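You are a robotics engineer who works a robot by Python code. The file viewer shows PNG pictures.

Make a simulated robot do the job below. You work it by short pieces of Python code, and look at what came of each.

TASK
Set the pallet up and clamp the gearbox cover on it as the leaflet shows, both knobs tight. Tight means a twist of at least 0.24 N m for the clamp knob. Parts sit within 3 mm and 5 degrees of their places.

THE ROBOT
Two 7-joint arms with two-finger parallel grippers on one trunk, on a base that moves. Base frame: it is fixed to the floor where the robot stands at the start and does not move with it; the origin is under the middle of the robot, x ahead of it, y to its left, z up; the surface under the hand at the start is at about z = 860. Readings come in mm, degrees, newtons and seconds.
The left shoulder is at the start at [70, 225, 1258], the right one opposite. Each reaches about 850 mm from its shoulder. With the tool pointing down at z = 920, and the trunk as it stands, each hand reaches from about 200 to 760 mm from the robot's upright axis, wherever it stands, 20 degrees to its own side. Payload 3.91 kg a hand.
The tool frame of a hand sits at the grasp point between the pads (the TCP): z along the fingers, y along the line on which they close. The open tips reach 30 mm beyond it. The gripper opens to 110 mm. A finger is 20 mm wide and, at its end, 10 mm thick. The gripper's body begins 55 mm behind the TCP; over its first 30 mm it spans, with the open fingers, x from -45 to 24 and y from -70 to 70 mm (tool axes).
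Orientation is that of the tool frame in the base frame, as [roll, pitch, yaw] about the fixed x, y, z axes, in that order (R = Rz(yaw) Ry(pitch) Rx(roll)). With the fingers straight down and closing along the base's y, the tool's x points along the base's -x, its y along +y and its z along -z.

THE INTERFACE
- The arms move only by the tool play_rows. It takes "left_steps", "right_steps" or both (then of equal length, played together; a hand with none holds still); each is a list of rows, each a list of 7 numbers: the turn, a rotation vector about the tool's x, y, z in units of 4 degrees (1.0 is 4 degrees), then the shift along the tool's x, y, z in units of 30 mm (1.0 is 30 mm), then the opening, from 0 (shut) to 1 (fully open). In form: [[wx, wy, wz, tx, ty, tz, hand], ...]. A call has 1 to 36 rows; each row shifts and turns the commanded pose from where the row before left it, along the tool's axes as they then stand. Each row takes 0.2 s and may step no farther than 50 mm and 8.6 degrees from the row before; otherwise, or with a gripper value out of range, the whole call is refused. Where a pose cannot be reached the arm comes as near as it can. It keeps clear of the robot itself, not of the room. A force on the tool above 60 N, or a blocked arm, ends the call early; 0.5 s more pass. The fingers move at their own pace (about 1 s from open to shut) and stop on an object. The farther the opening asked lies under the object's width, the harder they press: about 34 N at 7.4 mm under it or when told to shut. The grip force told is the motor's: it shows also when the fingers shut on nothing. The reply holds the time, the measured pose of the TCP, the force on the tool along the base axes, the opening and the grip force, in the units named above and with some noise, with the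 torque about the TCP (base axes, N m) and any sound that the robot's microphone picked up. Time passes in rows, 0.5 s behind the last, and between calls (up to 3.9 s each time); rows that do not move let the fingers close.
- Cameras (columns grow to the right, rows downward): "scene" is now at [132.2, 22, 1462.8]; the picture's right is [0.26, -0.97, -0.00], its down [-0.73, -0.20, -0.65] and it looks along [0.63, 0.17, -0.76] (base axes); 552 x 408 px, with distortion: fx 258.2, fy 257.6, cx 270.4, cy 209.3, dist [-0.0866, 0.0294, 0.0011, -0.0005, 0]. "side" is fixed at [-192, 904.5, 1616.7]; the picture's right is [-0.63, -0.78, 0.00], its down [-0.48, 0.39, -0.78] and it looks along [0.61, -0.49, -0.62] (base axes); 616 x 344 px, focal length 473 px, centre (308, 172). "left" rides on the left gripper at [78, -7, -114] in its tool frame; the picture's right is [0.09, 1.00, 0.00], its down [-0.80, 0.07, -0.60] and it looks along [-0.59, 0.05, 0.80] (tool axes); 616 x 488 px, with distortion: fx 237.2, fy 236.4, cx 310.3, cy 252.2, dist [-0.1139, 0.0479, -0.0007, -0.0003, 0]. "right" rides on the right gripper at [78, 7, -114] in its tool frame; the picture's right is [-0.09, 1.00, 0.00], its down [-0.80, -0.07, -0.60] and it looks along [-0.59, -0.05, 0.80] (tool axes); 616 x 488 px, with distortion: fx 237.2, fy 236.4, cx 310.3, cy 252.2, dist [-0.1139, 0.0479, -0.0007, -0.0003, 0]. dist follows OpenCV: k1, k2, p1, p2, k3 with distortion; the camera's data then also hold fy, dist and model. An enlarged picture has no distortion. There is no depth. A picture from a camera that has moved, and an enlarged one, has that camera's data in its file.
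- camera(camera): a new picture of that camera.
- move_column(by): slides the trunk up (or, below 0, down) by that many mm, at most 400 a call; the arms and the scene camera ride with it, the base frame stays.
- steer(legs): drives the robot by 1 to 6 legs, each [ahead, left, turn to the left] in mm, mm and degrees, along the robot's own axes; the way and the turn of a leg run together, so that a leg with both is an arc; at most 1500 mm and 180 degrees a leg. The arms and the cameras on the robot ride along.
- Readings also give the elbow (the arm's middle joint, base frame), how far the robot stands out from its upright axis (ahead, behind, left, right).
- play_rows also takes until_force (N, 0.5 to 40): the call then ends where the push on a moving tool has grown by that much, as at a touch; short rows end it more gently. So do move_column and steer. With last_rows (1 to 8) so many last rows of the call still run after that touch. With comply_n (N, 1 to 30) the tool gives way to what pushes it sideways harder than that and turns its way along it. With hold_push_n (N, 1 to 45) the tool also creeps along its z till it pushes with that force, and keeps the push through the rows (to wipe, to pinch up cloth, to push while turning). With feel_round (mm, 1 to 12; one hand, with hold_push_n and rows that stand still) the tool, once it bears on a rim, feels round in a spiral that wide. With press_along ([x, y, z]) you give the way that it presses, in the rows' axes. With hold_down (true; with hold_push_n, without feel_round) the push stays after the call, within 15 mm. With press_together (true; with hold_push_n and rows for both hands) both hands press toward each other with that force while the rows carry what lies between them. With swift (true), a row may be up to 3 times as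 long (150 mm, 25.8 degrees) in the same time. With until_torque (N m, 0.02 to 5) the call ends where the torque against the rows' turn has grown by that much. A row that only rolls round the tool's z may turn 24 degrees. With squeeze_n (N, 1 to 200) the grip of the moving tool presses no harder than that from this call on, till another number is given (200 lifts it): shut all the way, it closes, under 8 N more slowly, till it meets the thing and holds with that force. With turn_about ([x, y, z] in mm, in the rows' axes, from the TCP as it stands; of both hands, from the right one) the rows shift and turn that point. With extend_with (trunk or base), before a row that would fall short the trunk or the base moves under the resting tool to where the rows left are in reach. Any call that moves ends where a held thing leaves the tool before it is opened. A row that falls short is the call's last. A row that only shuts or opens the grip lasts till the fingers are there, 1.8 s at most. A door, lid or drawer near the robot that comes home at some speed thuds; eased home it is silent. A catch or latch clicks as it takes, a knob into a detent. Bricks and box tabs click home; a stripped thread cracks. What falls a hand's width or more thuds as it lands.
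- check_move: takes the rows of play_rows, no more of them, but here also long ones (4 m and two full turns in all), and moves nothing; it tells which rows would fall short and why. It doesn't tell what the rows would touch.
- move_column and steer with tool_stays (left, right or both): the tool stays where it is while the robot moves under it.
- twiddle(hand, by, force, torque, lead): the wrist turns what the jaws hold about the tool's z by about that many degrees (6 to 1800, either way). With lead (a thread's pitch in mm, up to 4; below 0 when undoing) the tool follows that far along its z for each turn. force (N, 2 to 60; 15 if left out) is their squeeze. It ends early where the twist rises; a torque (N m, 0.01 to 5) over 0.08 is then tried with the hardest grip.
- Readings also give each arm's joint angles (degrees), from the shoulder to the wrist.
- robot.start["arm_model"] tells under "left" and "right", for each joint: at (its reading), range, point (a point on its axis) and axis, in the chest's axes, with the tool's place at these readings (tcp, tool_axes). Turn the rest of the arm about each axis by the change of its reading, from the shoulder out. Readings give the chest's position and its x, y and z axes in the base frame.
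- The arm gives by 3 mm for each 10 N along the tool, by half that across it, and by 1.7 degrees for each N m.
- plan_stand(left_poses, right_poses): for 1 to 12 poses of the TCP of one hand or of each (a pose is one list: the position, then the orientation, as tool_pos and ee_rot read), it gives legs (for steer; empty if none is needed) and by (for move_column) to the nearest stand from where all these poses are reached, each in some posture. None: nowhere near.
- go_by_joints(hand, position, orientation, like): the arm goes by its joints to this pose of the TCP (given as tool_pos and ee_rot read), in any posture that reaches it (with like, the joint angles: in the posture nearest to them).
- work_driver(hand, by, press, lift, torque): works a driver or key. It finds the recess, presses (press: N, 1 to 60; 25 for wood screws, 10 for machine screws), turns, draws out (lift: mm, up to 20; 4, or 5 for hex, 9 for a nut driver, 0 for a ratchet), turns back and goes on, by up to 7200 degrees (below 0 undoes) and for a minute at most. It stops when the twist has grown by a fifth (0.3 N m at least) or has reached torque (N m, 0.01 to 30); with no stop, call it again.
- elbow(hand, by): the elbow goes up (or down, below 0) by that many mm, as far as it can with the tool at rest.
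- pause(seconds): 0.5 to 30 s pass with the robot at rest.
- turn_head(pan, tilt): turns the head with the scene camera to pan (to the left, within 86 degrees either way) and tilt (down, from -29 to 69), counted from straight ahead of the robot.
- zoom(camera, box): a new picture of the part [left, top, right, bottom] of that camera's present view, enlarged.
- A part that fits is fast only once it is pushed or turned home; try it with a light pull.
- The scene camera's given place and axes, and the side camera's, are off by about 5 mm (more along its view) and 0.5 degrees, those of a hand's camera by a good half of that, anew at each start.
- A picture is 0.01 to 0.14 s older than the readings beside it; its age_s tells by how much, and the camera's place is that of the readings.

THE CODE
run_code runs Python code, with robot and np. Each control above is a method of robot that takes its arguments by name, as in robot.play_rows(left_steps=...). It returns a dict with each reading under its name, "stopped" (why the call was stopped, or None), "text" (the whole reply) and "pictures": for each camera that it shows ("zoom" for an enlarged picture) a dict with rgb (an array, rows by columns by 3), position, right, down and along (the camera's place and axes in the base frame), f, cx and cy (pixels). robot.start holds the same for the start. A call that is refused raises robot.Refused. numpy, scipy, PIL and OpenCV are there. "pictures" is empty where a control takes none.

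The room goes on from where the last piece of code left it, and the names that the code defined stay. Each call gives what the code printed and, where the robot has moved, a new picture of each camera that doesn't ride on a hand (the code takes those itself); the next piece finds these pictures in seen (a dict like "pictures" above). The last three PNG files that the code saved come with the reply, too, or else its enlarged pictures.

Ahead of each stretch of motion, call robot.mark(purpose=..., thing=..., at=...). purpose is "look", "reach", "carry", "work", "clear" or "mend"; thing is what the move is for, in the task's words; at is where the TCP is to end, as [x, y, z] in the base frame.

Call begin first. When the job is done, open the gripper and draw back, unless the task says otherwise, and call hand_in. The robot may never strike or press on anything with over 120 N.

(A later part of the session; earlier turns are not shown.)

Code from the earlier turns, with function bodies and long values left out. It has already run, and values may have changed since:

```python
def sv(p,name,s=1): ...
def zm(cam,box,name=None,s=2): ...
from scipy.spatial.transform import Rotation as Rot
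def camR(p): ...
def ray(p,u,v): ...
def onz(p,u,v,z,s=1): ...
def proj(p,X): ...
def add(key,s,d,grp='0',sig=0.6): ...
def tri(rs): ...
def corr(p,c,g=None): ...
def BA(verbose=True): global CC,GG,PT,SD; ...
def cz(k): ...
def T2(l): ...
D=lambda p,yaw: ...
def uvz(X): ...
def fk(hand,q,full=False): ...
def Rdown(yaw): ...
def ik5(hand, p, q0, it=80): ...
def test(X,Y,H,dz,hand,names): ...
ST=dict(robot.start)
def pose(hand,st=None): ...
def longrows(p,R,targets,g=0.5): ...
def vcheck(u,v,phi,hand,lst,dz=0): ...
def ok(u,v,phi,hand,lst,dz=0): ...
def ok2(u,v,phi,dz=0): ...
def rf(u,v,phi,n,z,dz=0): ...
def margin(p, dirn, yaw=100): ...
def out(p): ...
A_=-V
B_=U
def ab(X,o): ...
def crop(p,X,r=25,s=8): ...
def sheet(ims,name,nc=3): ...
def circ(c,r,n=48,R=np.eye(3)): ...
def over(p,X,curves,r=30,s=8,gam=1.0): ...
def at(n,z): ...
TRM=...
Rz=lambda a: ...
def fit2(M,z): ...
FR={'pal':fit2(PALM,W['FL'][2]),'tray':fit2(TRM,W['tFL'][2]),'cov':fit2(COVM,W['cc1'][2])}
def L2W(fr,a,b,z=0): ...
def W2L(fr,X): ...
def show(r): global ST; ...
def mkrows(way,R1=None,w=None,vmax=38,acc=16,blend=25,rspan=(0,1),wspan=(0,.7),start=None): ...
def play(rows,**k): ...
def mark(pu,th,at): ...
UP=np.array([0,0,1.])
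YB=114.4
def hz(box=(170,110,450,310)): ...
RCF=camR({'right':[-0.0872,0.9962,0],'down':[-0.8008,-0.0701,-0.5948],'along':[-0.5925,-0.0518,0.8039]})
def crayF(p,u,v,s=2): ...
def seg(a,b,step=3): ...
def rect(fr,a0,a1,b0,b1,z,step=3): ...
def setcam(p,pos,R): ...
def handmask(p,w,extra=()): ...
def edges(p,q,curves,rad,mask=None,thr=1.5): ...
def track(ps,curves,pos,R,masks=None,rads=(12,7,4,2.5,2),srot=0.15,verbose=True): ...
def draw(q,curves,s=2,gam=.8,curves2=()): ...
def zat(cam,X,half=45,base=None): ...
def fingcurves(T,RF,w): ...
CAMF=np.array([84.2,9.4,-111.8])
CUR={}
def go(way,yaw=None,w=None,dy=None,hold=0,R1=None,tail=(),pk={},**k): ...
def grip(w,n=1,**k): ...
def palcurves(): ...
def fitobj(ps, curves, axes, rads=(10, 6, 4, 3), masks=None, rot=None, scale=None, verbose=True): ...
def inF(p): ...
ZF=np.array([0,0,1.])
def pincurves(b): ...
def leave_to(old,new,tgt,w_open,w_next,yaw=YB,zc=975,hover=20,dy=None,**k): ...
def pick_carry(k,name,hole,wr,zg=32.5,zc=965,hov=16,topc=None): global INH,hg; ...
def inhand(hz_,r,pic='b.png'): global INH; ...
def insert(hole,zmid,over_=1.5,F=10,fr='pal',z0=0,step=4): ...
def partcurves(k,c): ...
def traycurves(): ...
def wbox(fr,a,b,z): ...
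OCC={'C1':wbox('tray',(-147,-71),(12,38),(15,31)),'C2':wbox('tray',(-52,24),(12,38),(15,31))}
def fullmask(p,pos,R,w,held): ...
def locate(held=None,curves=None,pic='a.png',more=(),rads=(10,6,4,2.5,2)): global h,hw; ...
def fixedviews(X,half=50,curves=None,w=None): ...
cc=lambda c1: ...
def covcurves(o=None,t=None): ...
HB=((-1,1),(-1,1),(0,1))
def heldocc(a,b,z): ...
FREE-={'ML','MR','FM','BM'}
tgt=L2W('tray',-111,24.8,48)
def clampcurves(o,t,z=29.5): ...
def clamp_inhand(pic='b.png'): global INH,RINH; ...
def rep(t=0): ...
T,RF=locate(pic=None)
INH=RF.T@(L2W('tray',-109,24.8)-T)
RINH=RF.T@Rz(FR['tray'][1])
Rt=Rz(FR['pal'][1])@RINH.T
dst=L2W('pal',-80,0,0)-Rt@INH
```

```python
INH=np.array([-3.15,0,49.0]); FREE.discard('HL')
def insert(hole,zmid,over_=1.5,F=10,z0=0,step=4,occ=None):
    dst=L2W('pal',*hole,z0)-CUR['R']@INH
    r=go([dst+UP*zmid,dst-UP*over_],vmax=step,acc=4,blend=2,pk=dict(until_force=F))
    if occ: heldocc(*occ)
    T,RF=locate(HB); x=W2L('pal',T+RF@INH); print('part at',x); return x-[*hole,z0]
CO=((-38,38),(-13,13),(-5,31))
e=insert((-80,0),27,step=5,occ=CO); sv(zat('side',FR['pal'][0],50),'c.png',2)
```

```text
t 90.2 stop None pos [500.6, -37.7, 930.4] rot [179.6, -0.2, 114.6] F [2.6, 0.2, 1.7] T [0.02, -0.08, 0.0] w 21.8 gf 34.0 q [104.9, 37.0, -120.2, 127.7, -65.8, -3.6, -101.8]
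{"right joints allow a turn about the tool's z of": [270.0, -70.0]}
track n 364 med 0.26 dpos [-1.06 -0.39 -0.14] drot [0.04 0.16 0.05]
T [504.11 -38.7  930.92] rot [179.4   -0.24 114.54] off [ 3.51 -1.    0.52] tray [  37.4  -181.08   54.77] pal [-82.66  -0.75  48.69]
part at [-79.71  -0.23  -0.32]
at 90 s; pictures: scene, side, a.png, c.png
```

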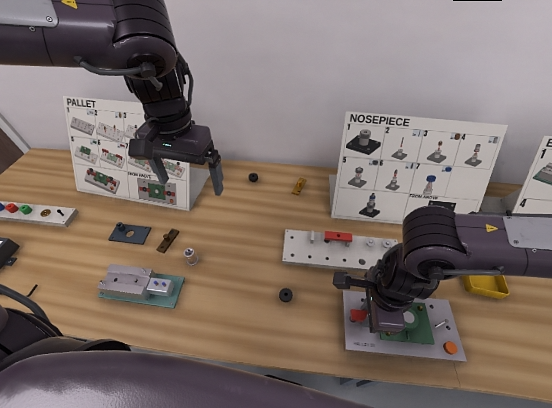

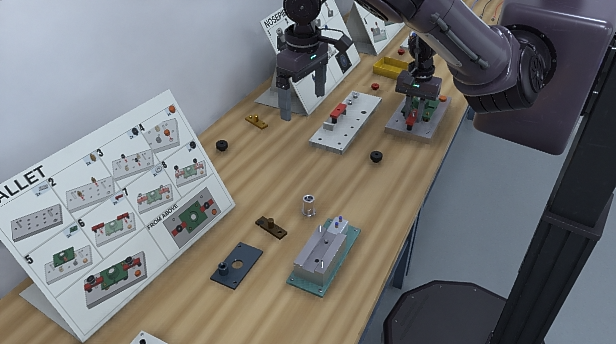

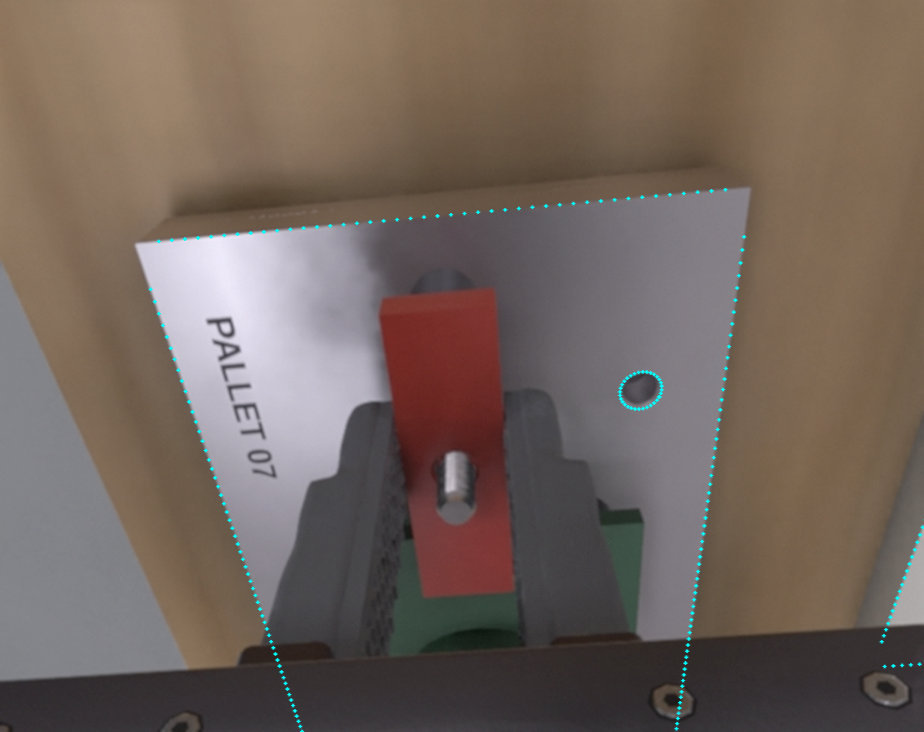

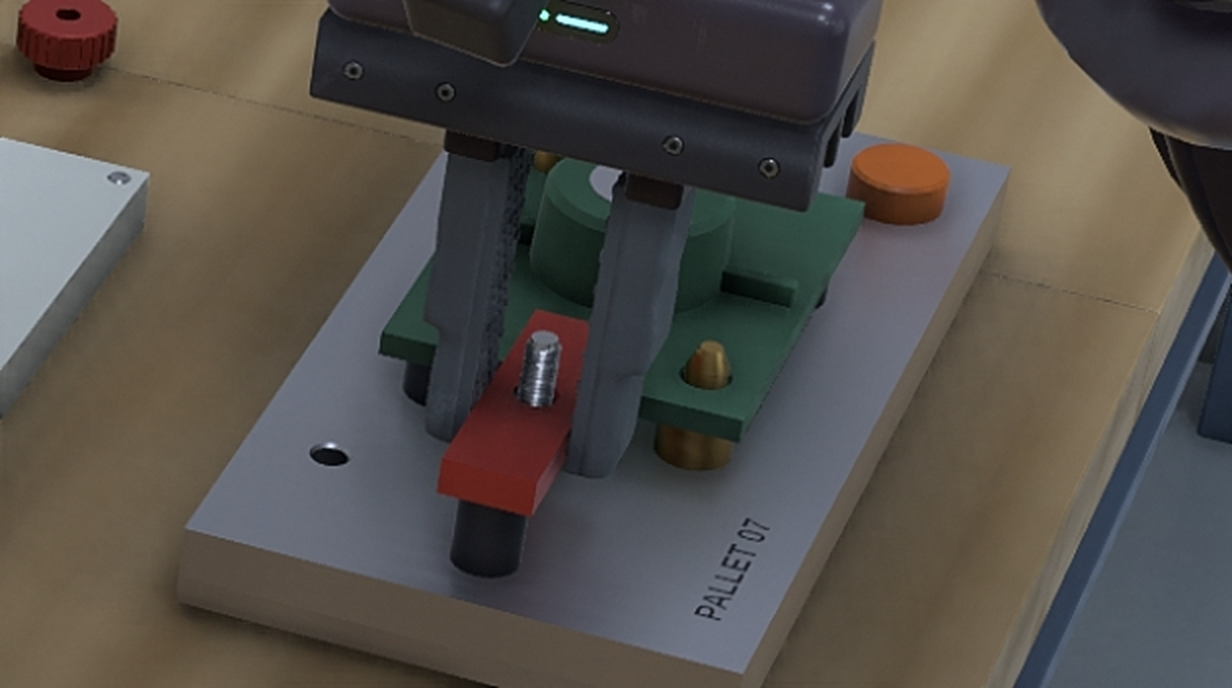

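```python
del OCC['held']; OCC['CL']=wbox('pal',(-118,-42),(-13,13),(0,31))
tgt=L2W('tray',-16,24.8,48)
leave_to('first clamp strap','second clamp strap',tgt,38,38,zc=972,hover=20)
T,RF=locate(more=clampcurves(L2W('tray',-14,24.8),FR['tray'][1])); sv(zat('side',FR['pal'][0],50),'b.png',2)
```

```text
t 91.0 stop None pos [500.2, -38.0, 929.3] rot [-179.8, -0.1, 114.6] F [-1.0, 0.6, 0.1] T [-0.01, -0.01, 0.0] w 37.7 gf 0.0 q [104.6, 36.8, -120.3, 127.3, -65.9, -3.2, -101.9]
{'left_mean force': [0.04, 0.15, -0.18], 'right_mean force': [1.24, 0.01, 1.67], "right joints allow a turn about the tool's z of": [270.0, -70.0]}
t 94.0 stop None pos [664.5, 97.2, 940.4] rot [-179.4, 0.1, 114.7] F [-0.4, -0.2, 0.2] T [0.01, 0.01, 0.02] w 37.7 gf 0.1 q [101.5, 9.5, -119.1, 75.9, -66.3, 17.7, -121.5]
{"right joints allow a turn about the tool's z of": [300.0, -70.0]}
track n 379 med 0.26 dpos [ 1.93  1.5  -0.92] drot [-0.28 -0.26 -0.24]
T [669.32  97.   940.37] rot [-179.13    0.32  114.48] off [ 4.82 -0.2  -0.03] tray [-17.73  25.49  64.22] pal [-138.02  205.75   58.14]
at 94 s; pictures: scene, side, a.png, b.png
```

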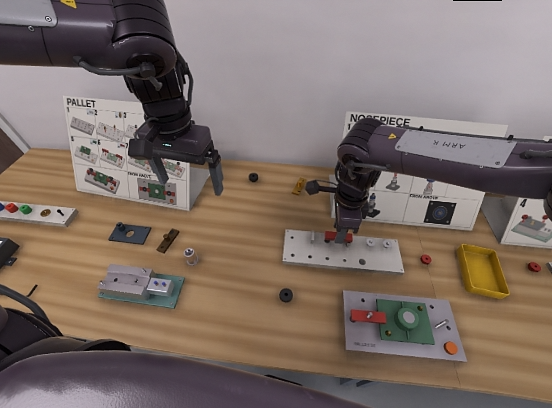

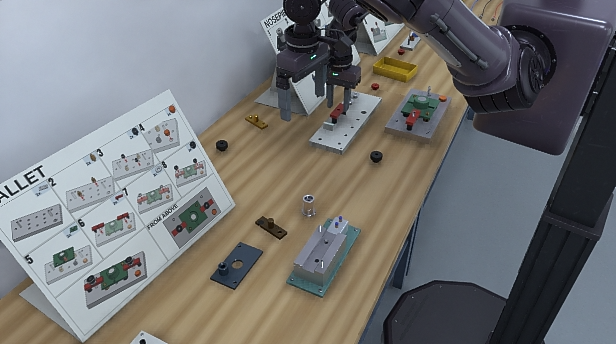

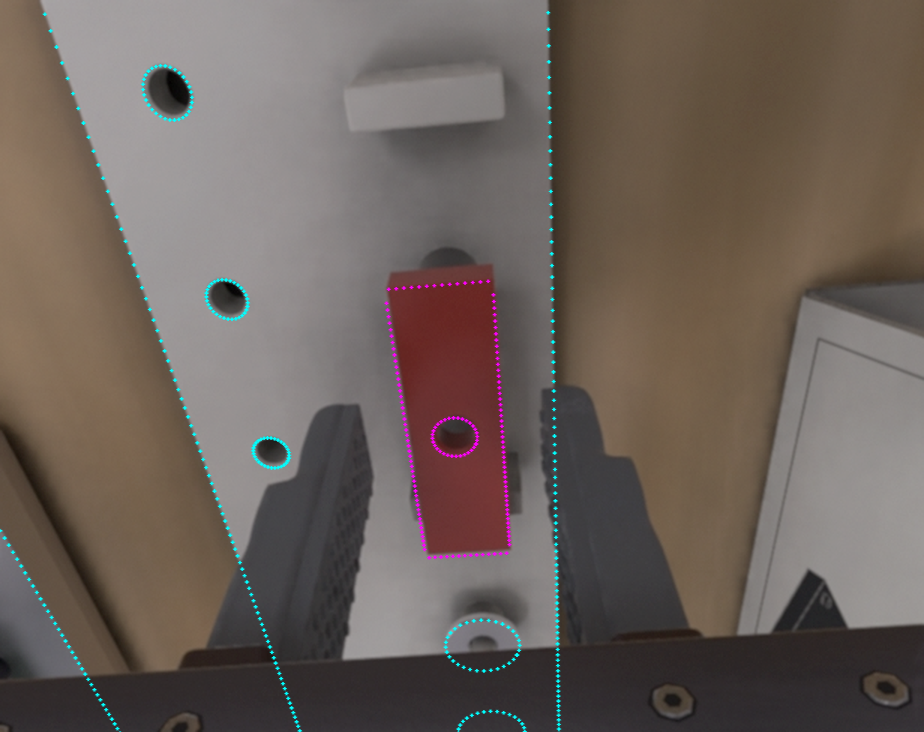

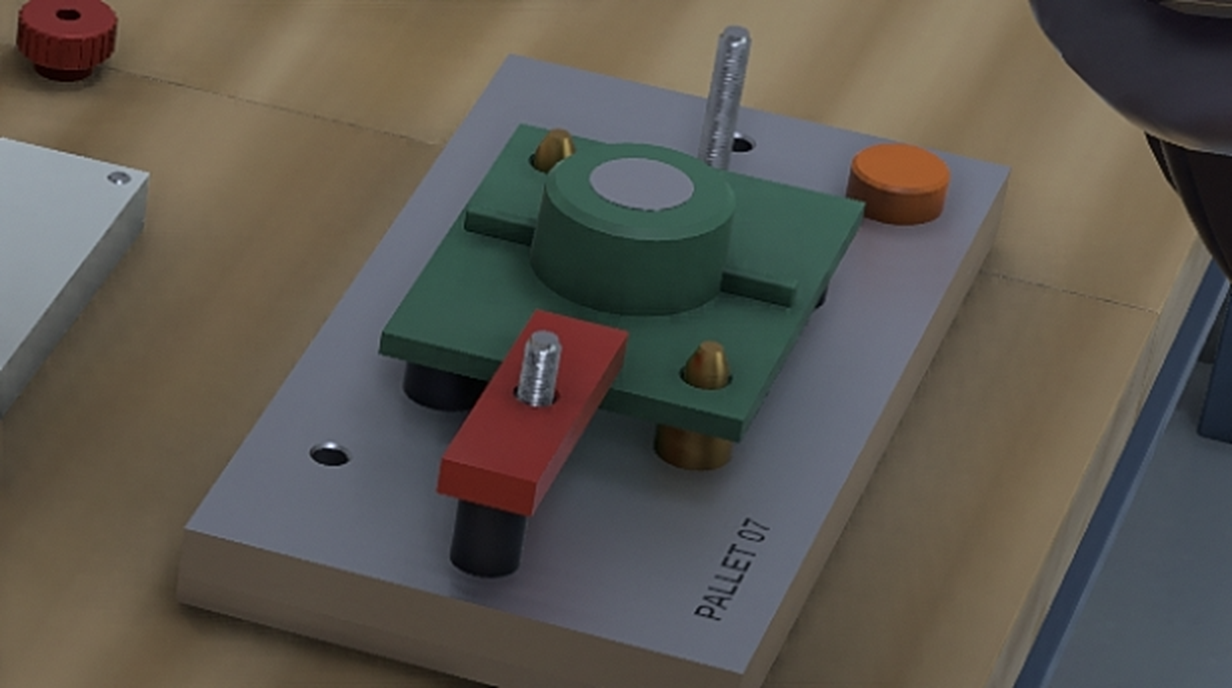

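```python
def clampcurves(o,t,z=29.0):
    FR['_']=[np.array(o),t]
    return rect('_',-36,36,-11,11,z,1.5)+[circ(L2W('_',0,0,z),5.2,32)]
go([tgt+UP*8,tgt],YB,acc=8); grip(0)
T,RF=locate(pic=None); INH=RF.T@(L2W('tray',-14,24.8)-T); RINH=RF.T@Rz(FR['tray'][1]); print(INH); INH0=INH.copy(); clamp_inhand()
assert 18<ST['right_width']<23
del OCC['C2']
Rt=Rz(FR['pal'][1]+180)@RINH.T; dst=L2W('pal',80,0,0)-Rt@INH
way=[[T[0],T[1],990],[dst[0],dst[1],990],dst+UP*32]
rows=mkrows(way,(-180,Rt),0,blend=25,acc=14,rspan=(.2,.88),start=(T,RF)); chk=robot.check_move(right_steps=rows)['text']; print(len(rows),chk)
assert 'every row' in chk
mark('carry','second clamp strap',dst)
go(way,R1=Rt,dy=-180,blend=25,acc=14,rspan=(.2,.88))
heldocc(*CO); locate(rads=(20,12,6,4,2.5,2)); clamp_inhand(); rep(180); sv(zat('side',FR['pal'][0],50),'c.png',2)
```

```text
t 95.1 stop None pos [665.6, 96.1, 923.6] rot [-179.9, 0.1, 114.6] F [0.8, 0.6, -0.3] T [0.0, 0.01, 0.0] w 37.7 gf 0.0 q [99.8, 9.6, -119.9, 75.6, -64.7, 16.0, -121.5]
{"right joints allow a turn about the tool's z of": [300.0, -70.0]}
t 95.8 stop None pos [665.2, 95.5, 923.9] rot [179.7, 0.0, 114.6] F [0.1, -0.2, 0.6] T [0.01, 0.04, 0.0] w 21.8 gf 34.4 q [99.9, 10.0, -119.8, 76.4, -64.5, 15.4, -121.2]
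{'left_mean force': [0.19, 0.28, 0.02], 'right_mean force': [-0.45, 0.1, 0.09], "right joints allow a turn about the tool's z of": [300.0, -70.0]}
track n 358 med 0.25 dpos [-0.5   0.23 -0.55] drot [-0.21 -0.23 -0.21]
T [669.03  94.68 923.82] rot [-179.98    0.3   114.48] off [ 3.83 -0.82 -0.08] tray [-15.73  24.27  47.67] pal [-136.02  204.53   41.59]
[-1.48  0.55 47.67]
track n 65 med 0.18 dpos [0.73 0.99 0.68] drot [ 0.19 -0.18  0.09]
INH [-1.33  0.04 48.06]
32 every row is in reach
t 103.3 stop None pos [568.0, -188.1, 959.1] rot [-179.8, 0.4, -65.8] F [-0.5, 0.6, -1.1] T [-0.03, 0.01, 0.0] w 21.8 gf 33.6 q [109.3, 71.7, -118.9, 125.5, -77.5, -1.2, 43.7]
{"right joints allow a turn about the tool's z of": [130.0, -210.0]}
track n 365 med 0.25 dpos [-0.44 -0.25  0.54] drot [-0.11 -0.23  0.01]
T [ 571.61 -188.83  959.75] rot [-179.64    0.52  -65.82] off [ 3.61 -0.73  0.65] tray [ 202.  -181.8   83.6] pal [81.95 -1.29 77.53]
track n 70 med 0.23 dpos [0.09 0.11 0.13] drot [ 0.05 -0.02 -0.13]
INH [-1.4   0.03 48.12]
part [80.12 -1.01 29.42] [-0.18 -0.47 -0.15] hole [80.32 -1.09 54.42] heel [106.05  -1.06  21.21]
at 103 s; pictures: scene, side, a.png, b.png, c.png
```

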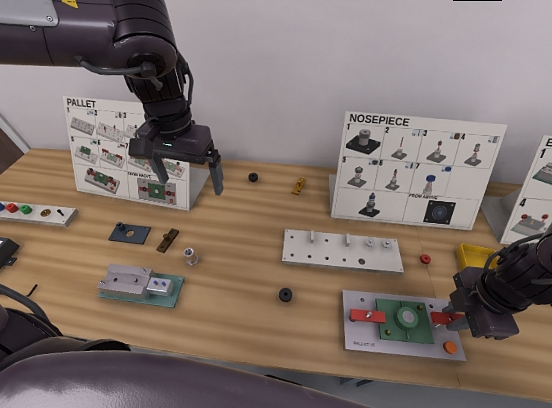

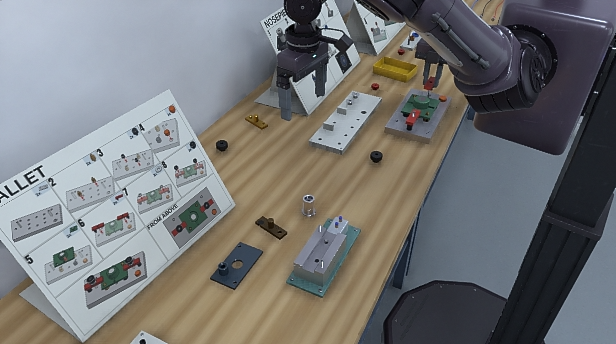

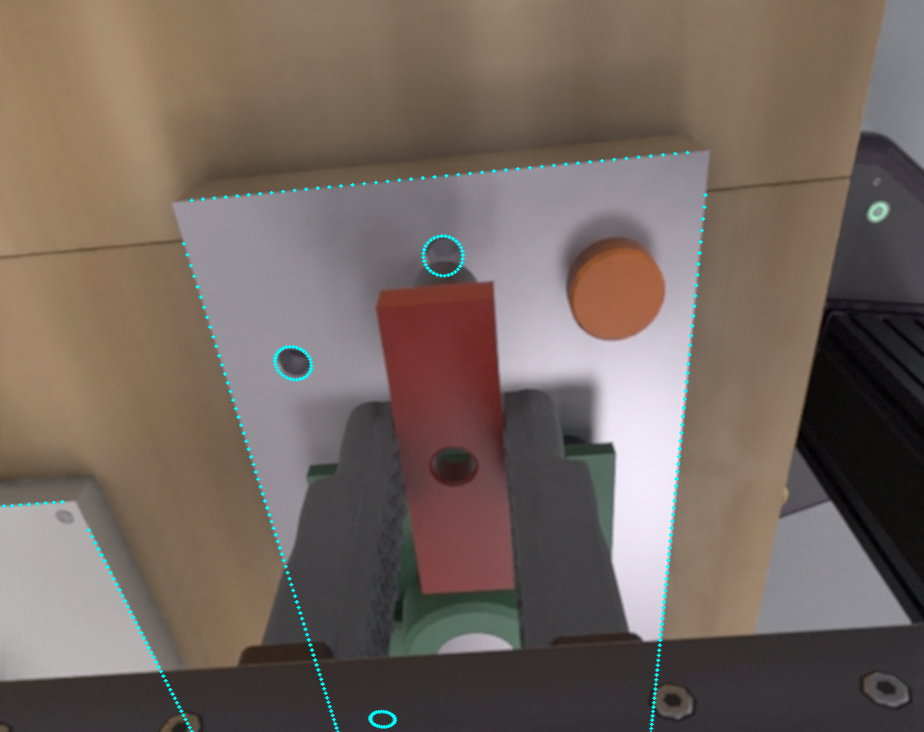

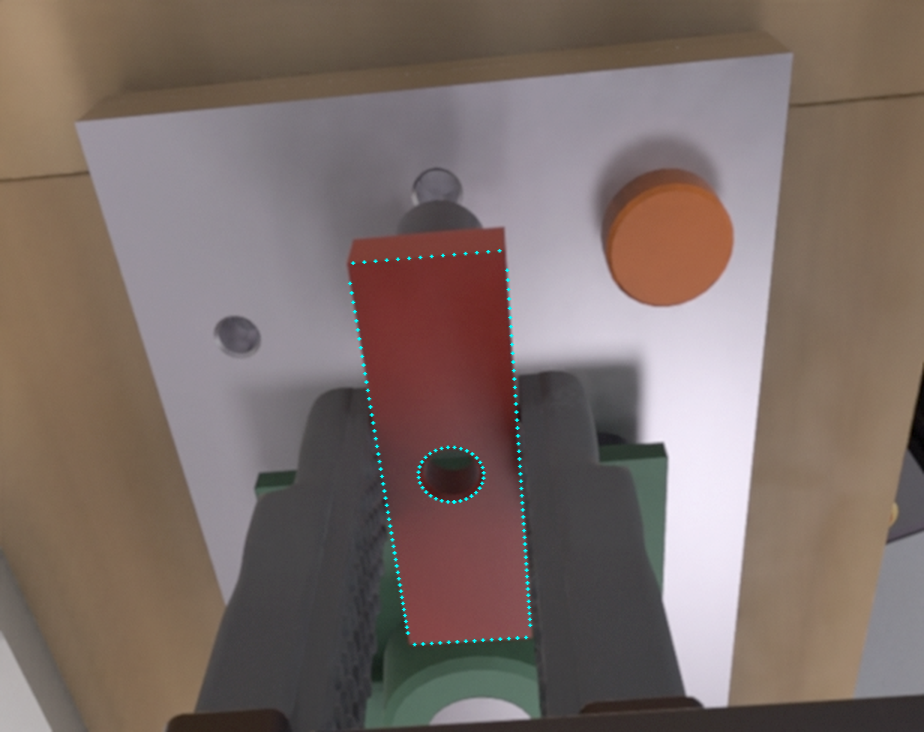

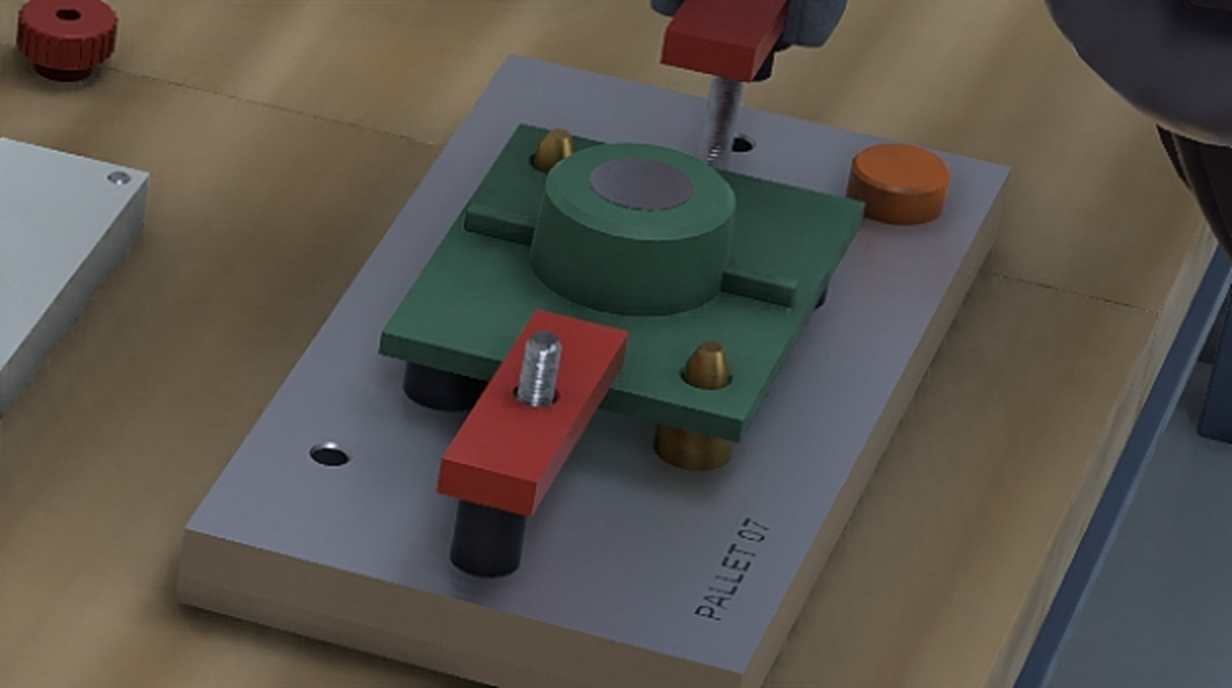

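```python
FREE.discard('HR')
e=insert((80,0),26.5,step=5,occ=CO); sv(zat('scene',L2W('pal',80,0,20),45),'c.png',2)
```

```text
t 105.1 stop None pos [569.3, -187.2, 930.3] rot [-179.8, 0.4, -65.6] F [-0.6, 0.0, 2.7] T [0.01, 0.02, -0.02] w 21.8 gf 34.3 q [106.5, 70.1, -122.7, 123.2, -72.1, -4.5, 42.3]
{"right joints allow a turn about the tool's z of": [130.0, -210.0]}
track n 304 med 0.25 dpos [-0.89 -0.25 -1.03] drot [-0.1  -0.19  0.01]
T [ 572.56 -187.83  930.06] rot [-179.62    0.47  -65.79] off [ 3.26 -0.63 -0.24] tray [ 201.48 -180.51   53.91] pal [81.43 -0.   47.83]
part at [79.63  0.29 -0.28]
at 105 s; pictures: scene, side, a.png, c.png
```

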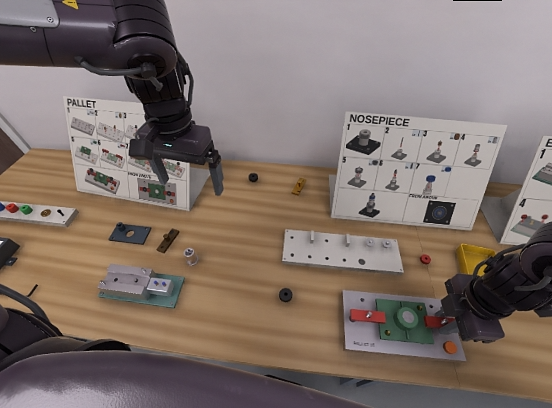

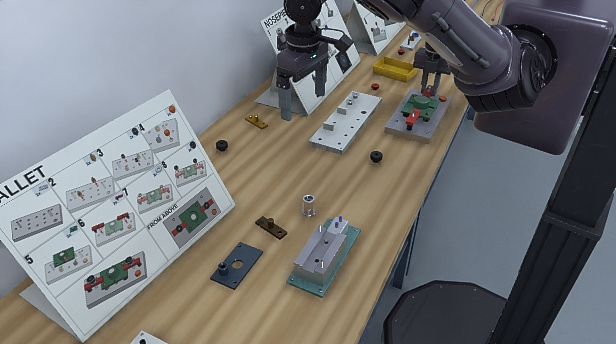

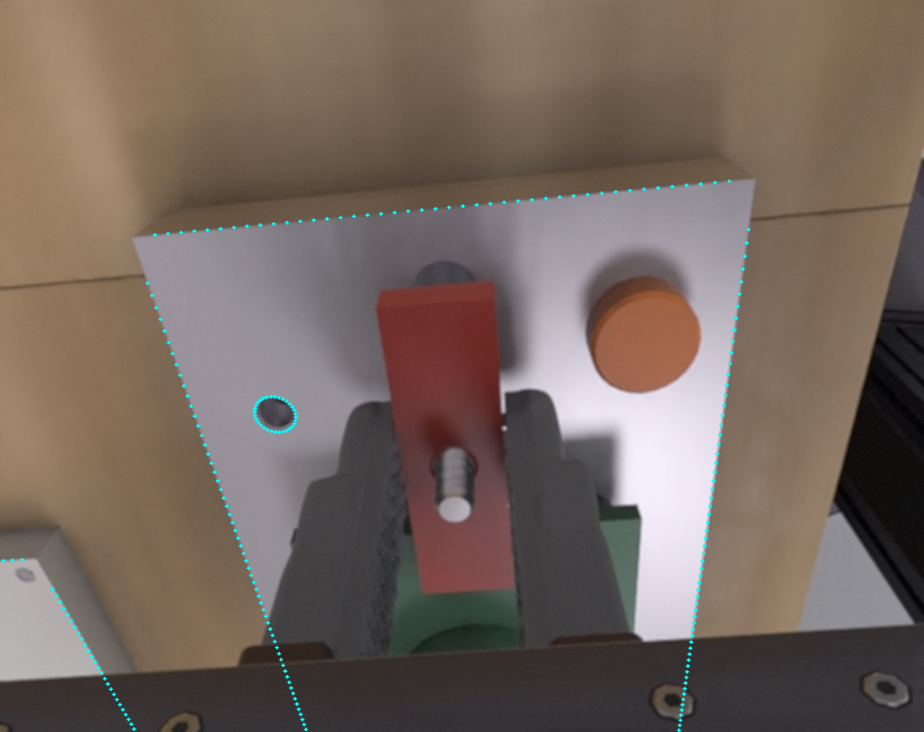

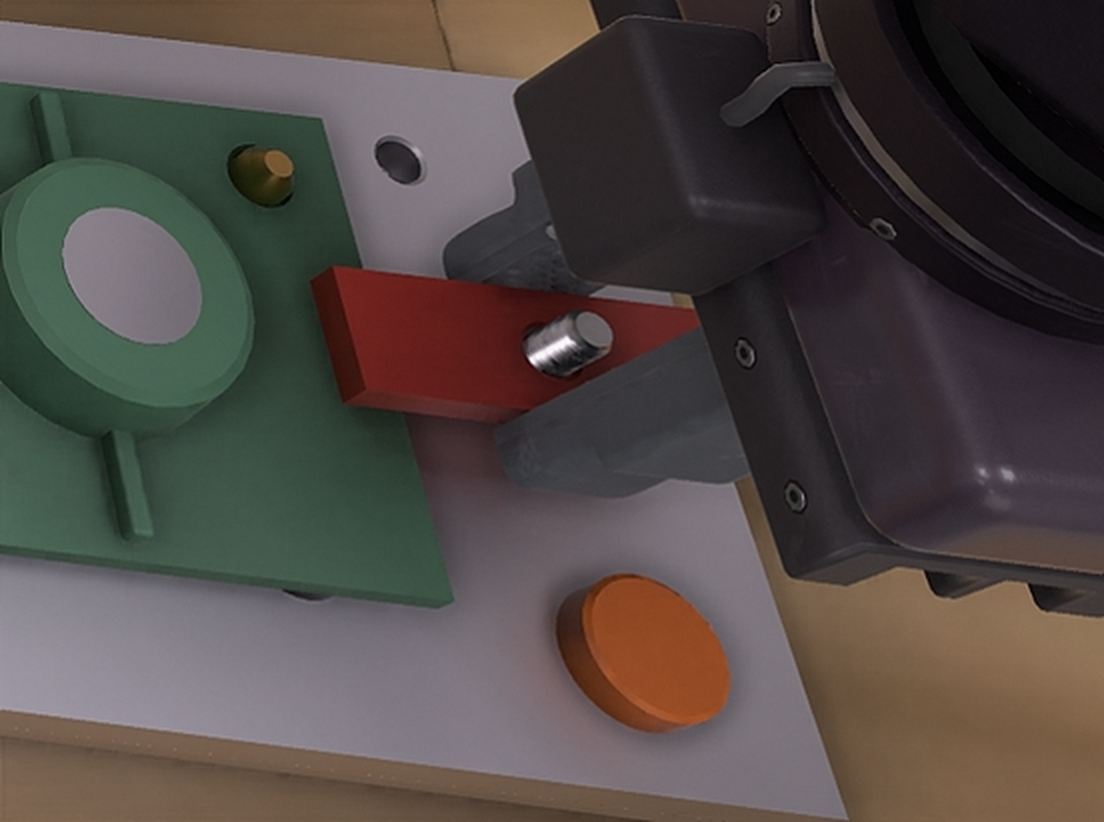

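```python
del OCC['held']; OCC['CR']=wbox('pal',(42,118),(-13,13),(0,31))
YR=-65.6
tgt=L2W('tray',*TRM['W2'],37)
leave_to('second clamp strap','first washer',tgt,38,38,yaw=YR,zc=972,hover=20)
def partcurves(k,c): return []
T,RF=locate()
def washerfit(k):
    c0=L2W('tray',*TRM[k],13); g=setcam(hz((265,165,355,240)),*CUR['cam'])
    x,c=fitobj([g],[circ(c0,11.7,64)],[A_,B_],scale=c0,rads=(14,8,4,3),masks=[handmask(g,ST['right_width']+2)]); draw(g,c,1.5).save('b.png')
    return np.array(TRM[k])+x[:2]
wc=washerfit('W2'); print(wc); sv(zat('side',FR['pal'][0],50),'c.png',2)
```

```text
t 105.9 stop None pos [569.6, -187.6, 929.0] rot [-179.8, 0.4, -65.6] F [-0.2, 0.4, -0.2] T [0.03, 0.01, -0.01] w 37.4 gf 0.0 q [106.4, 70.1, -122.8, 123.1, -72.0, -4.6, 42.2]
{'left_mean force': [-0.11, -0.16, 0.17], 'right_mean force': [-0.47, 0.66, 0.75], "right joints allow a turn about the tool's z of": [130.0, -210.0]}
t 108.6 stop None pos [720.6, -28.4, 931.4] rot [-179.9, -0.1, -65.5] F [-0.9, 0.4, 0.7] T [0.02, -0.06, 0.0] w 37.4 gf 0.1 q [98.5, 28.5, -116.4, 78.3, -69.3, 11.5, 41.7]
{"right joints allow a turn about the tool's z of": [140.0, -230.0]}
track n 218 med 0.25 dpos [2.64 1.05 0.79] drot [0.04 0.28 0.33]
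T [726.04 -28.36 931.78] rot [179.66  -0.16 -65.69] off [5.44 0.04 0.38] tray [119.87  25.22  55.63] pal [ -0.42 205.64  49.56]
fit n 56 med 0.68 [ 0.68 -0.17  0.    0.61]
[120.68  24.83]
at 109 s; pictures: scene, side, a.png, b.png, c.png
```

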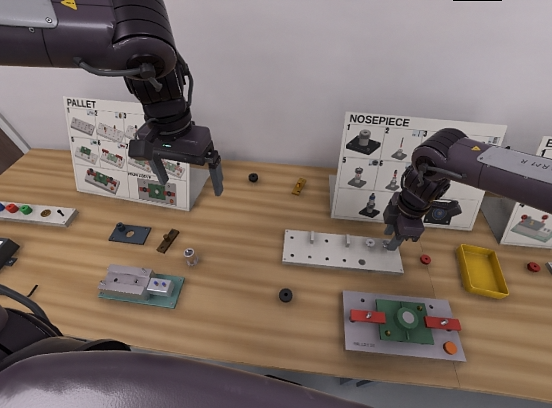

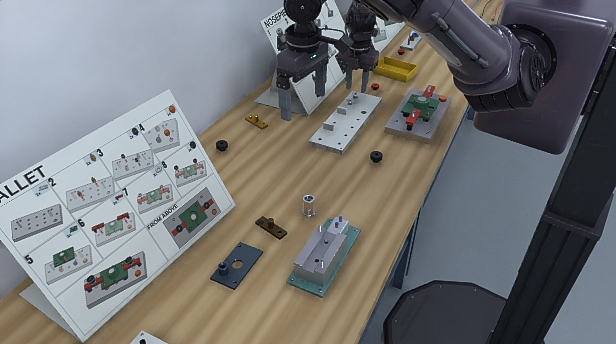

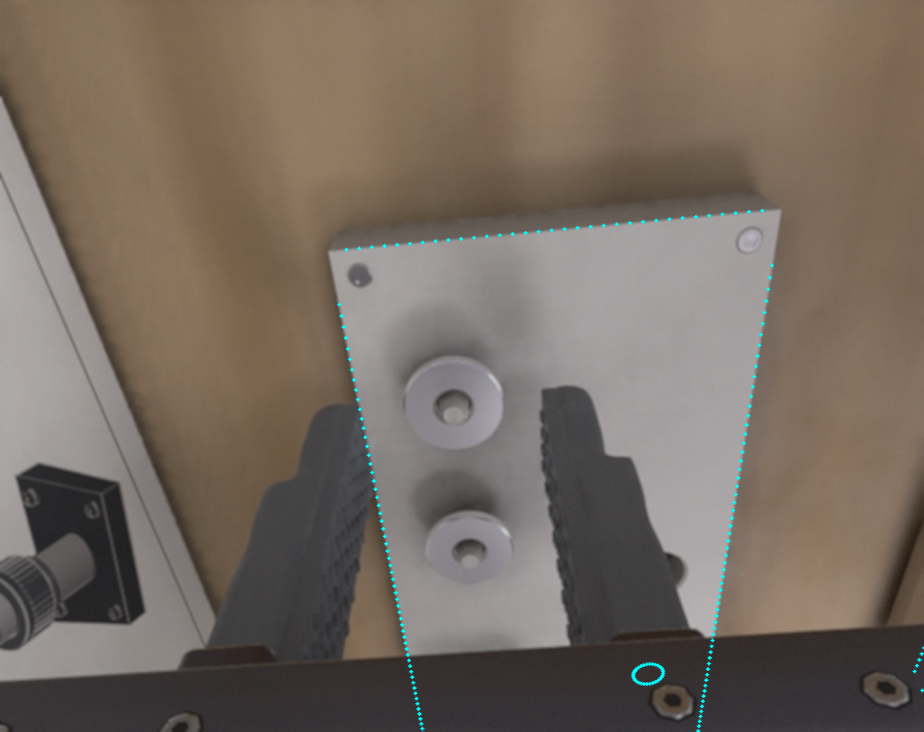

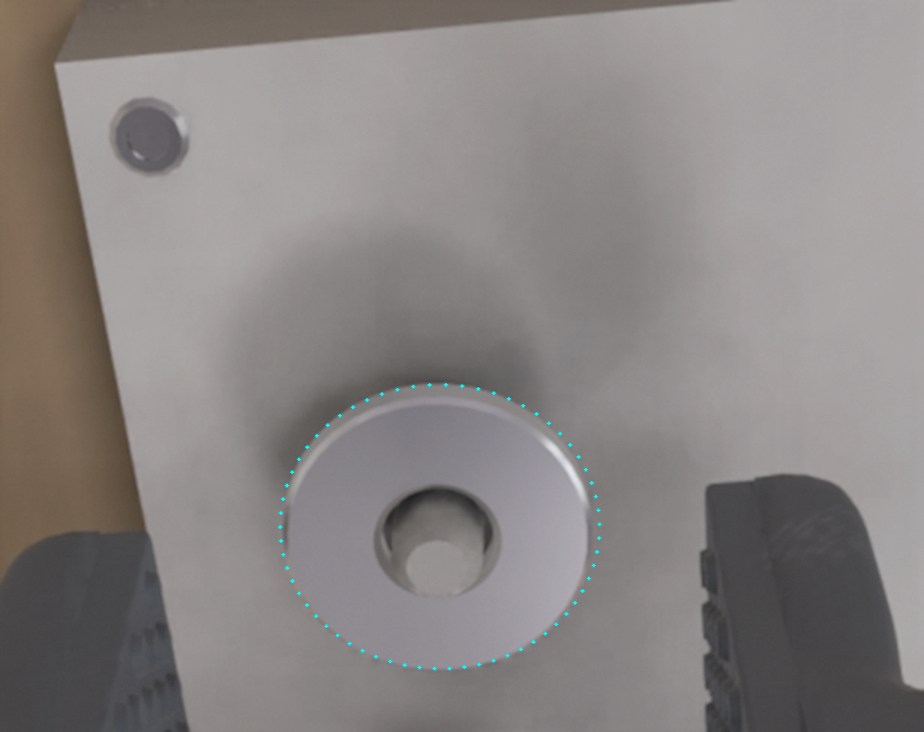

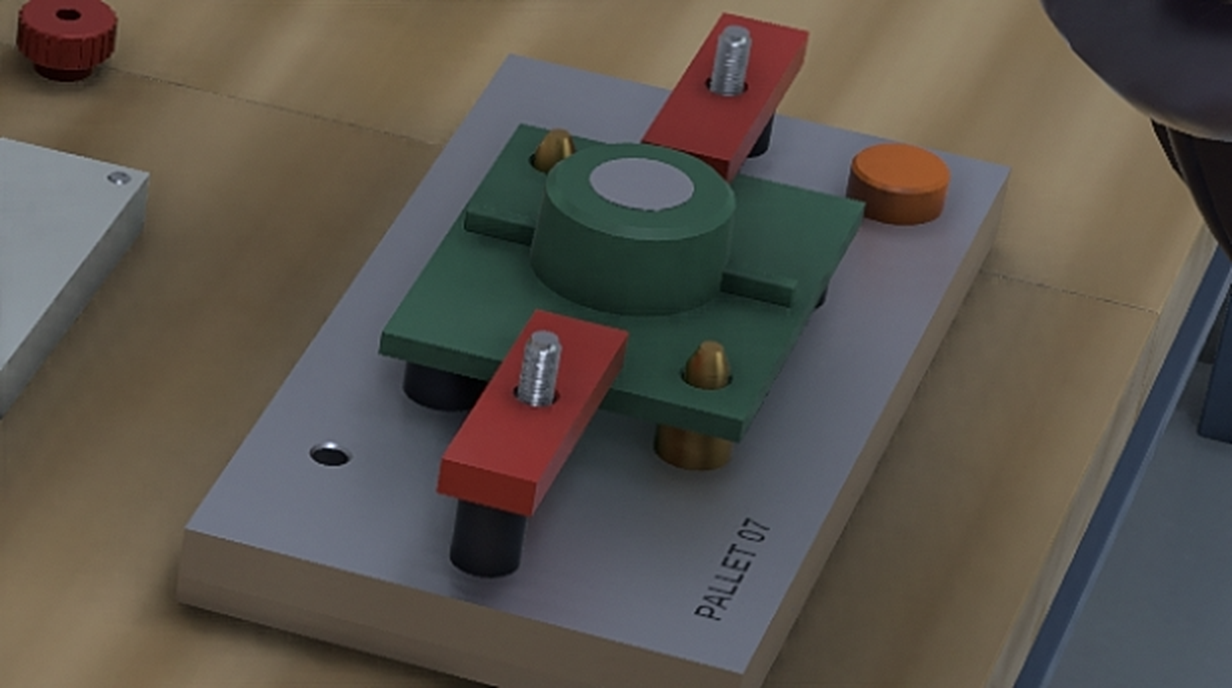

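```python
def washer_inhand():
    global INH
    g=inF(hz((265,185,355,260))); x,c=fitobj([g],[circ(INH-ZF*3,4.9,64)],np.eye(3)[:2],scale=INH,rads=(10,5,3,2))
    INH=INH+[x[0],x[1],0]; draw(g,c,1.5,curves2=[circ(INH-ZF*3,11.4),circ(INH-ZF*.5,12)]).save('b.png'); print('INH',INH,'part at',W2L('pal',CUR['T']+CUR['R']@INH))
def washer_carry(k,name,a):
    global INH
    tgt=L2W('tray',*TRM[k],37)
    go([tgt+UP*10,tgt],acc=8); grip(0)
    T,RF=locate(pic=None); INH=RF.T@(L2W('tray',*TRM[k],10)-T); print('in hand',INH); INH[1]=0.1
    assert 20<ST['right_width']<25
    dst=L2W('pal',a,0,29)-RF@INH
    mark('carry',name,dst)
    go([[T[0],T[1],978],[dst[0],dst[1],982],dst+UP*21],blend=25,acc=12)
    locate(((-14,14),(-14,14),(20,32))); washer_inhand(); sv(zat('side',L2W('pal',a,0,40),50),'c.png',2)
washer_carry('W2','first washer',80)
```

```text
t 109.9 stop None pos [721.5, -27.8, 914.0] rot [180.0, 0.2, -65.5] F [0.0, -0.4, 0.5] T [-0.01, 0.03, -0.02] w 37.4 gf 0.2 q [96.3, 27.8, -116.8, 76.8, -67.7, 10.6, 41.4]
{"right joints allow a turn about the tool's z of": [140.0, -230.0]}
t 110.8 stop None pos [723.6, -27.5, 913.6] rot [179.9, 0.1, -65.5] F [-1.2, -0.1, 0.4] T [0.0, -0.02, -0.03] w 22.6 gf 33.8 q [96.3, 27.8, -116.8, 76.6, -67.8, 10.7, 41.2]
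{'left_mean force': [-0.06, -0.01, 0.29], 'right_mean force': [-0.36, -0.29, 0.2], "right joints allow a turn about the tool's z of": [140.0, -230.0]}
track n 163 med 0.06 dpos [-2.06 -0.77  1.28] drot [-0.03  0.01  0.12]
T [727.38 -28.17 915.21] rot [179.92   0.06 -65.73] off [ 3.78 -0.67  1.61] tray [120.25  26.51  39.06] pal [ -0.04 206.93  32.98]
in hand [-0.21  1.48 29.06]
t 113.4 stop None pos [567.5, -186.0, 958.5] rot [179.9, 0.2, -65.5] F [0.0, 0.4, -1.0] T [0.01, 0.0, -0.01] w 22.6 gf 34.2 q [113.1, 70.6, -123.7, 125.7, -76.0, -0.7, 44.3]
{"right joints allow a turn about the tool's z of": [130.0, -220.0]}
track n 365 med 0.25 dpos [-1.16 -1.95 -1.19] drot [-0.12 -0.21  0.04]
T [ 570.71 -188.35  958.97] rot [-179.97    0.22  -65.76] off [ 3.21 -2.35  0.47] tray [ 201.19 -182.41   82.82] pal [81.14 -1.9  76.74]
fit n 66 med 0.23 [-0.58 -0.05  0.    0.08]
INH [-0.79  0.05 29.06] part at [80.24 -1.94 47.68]
at 113 s; pictures: scene, side, a.png, b.png, c.png
```

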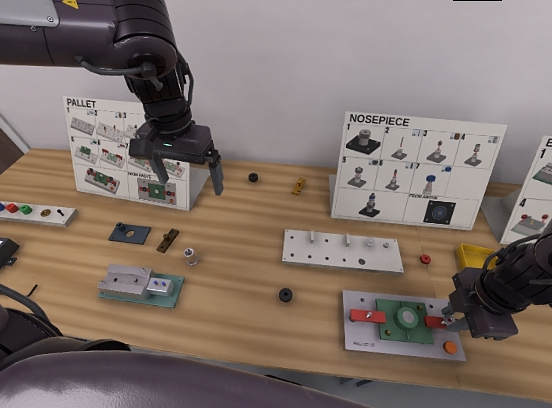

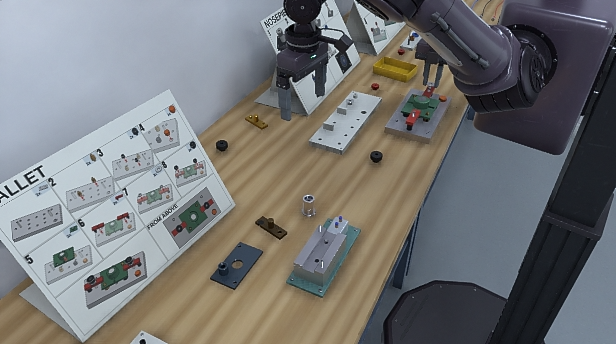

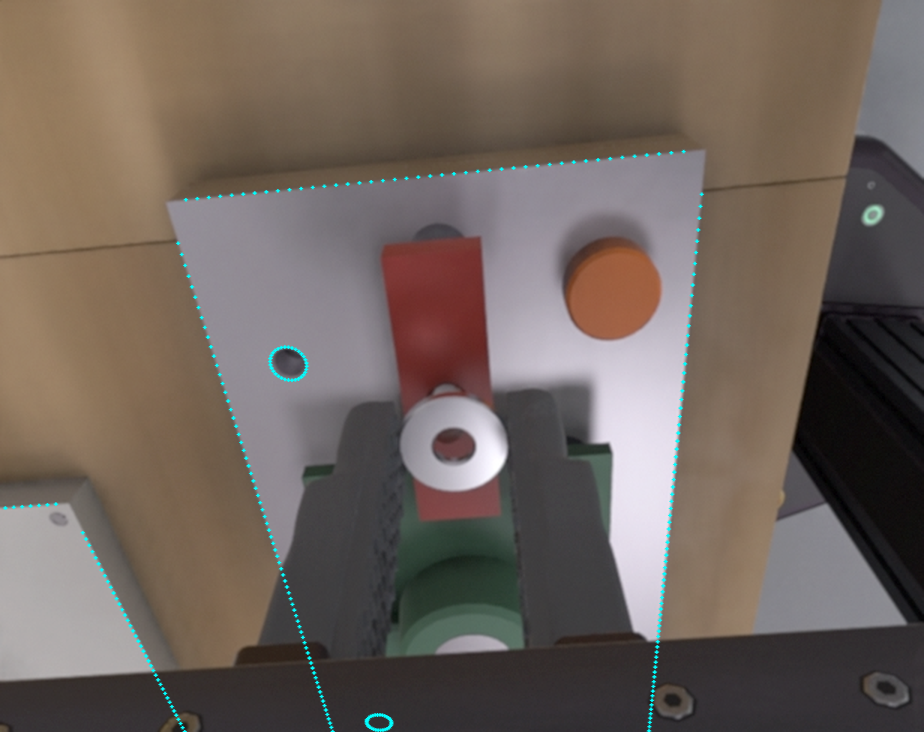

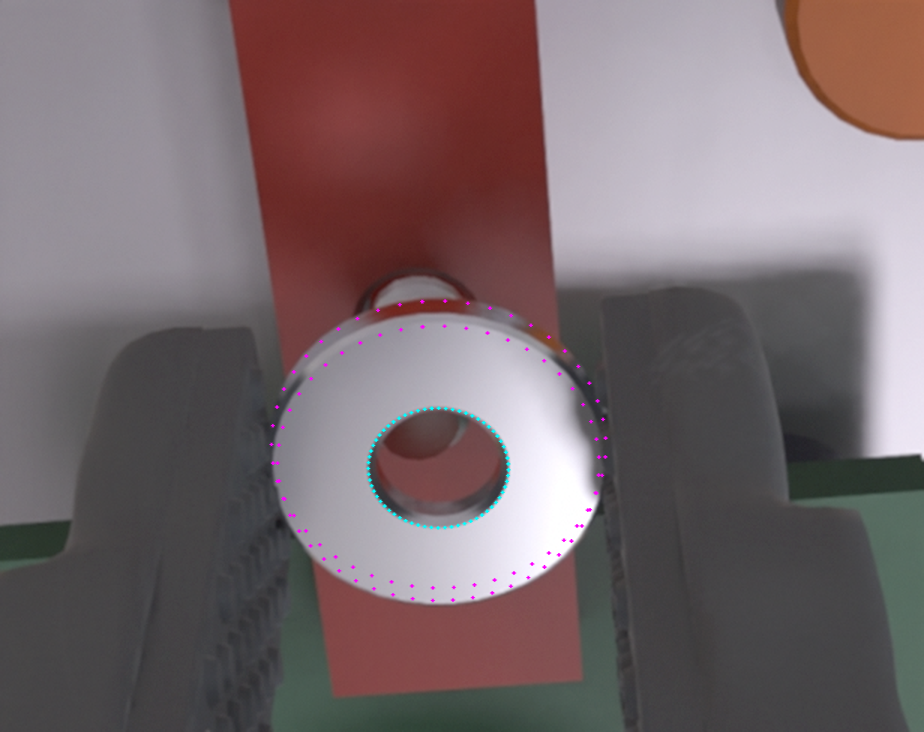

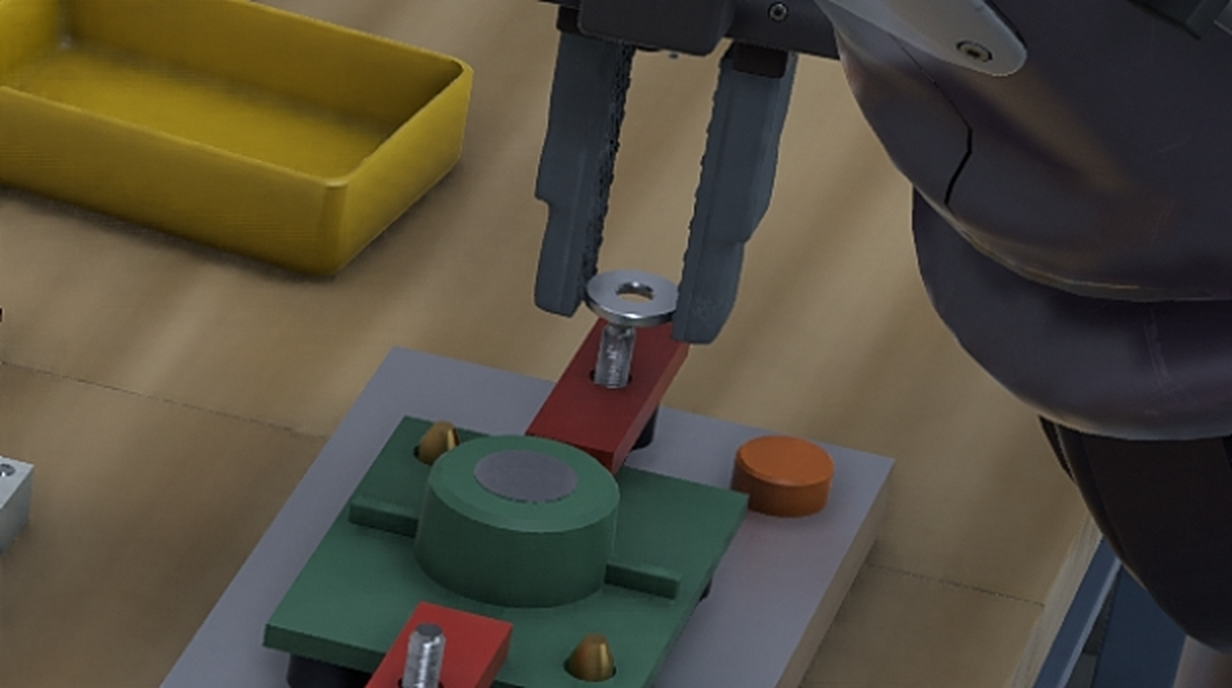

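```python
def washer_stereo():
    global INH
    T,RF=CUR['T'],CUR['R']; c0=T+RF@INH
    ps,pc=fixedviews(c0); g=setcam(hz((265,185,355,260)),*CUR['cam'])
    x,c=fitobj([g,ps],[circ(c0+UP*3,4.95,64)],[A_,B_,UP],rads=(4,2.5,1.5))
    c1=c0+x[0]*A_+x[1]*B_+x[2]*UP; a=np.sign(W2L('pal',c0)[0])*80
    cc=[circ(c1+UP*3,4.95),circ(c1+UP*2.6,12),circ(L2W('pal',a,0,44),3),circ(L2W('pal',a,0,29),4)]
    sheet([over(p,c0,cc,40,6) for p in(ps,pc)]+[over(g,c0,cc,120,2)],'a.png',3)
    INH=RF.T@(c1-T); print(INH,W2L('pal',c1))
washer_stereo()
```

```text
fit n 122 med 0.23 [ 0.25 -0.07  0.    0.  ]
fit n 123 med 0.48 [-0.26 -0.2   0.    0.  ]
fit n 99 med 0.29 [-0.41  0.05 -0.64  0.    0.  ]
[-1.2  -0.   29.71] [79.83 -1.88 47.04]
at 113 s; pictures: a.png
```

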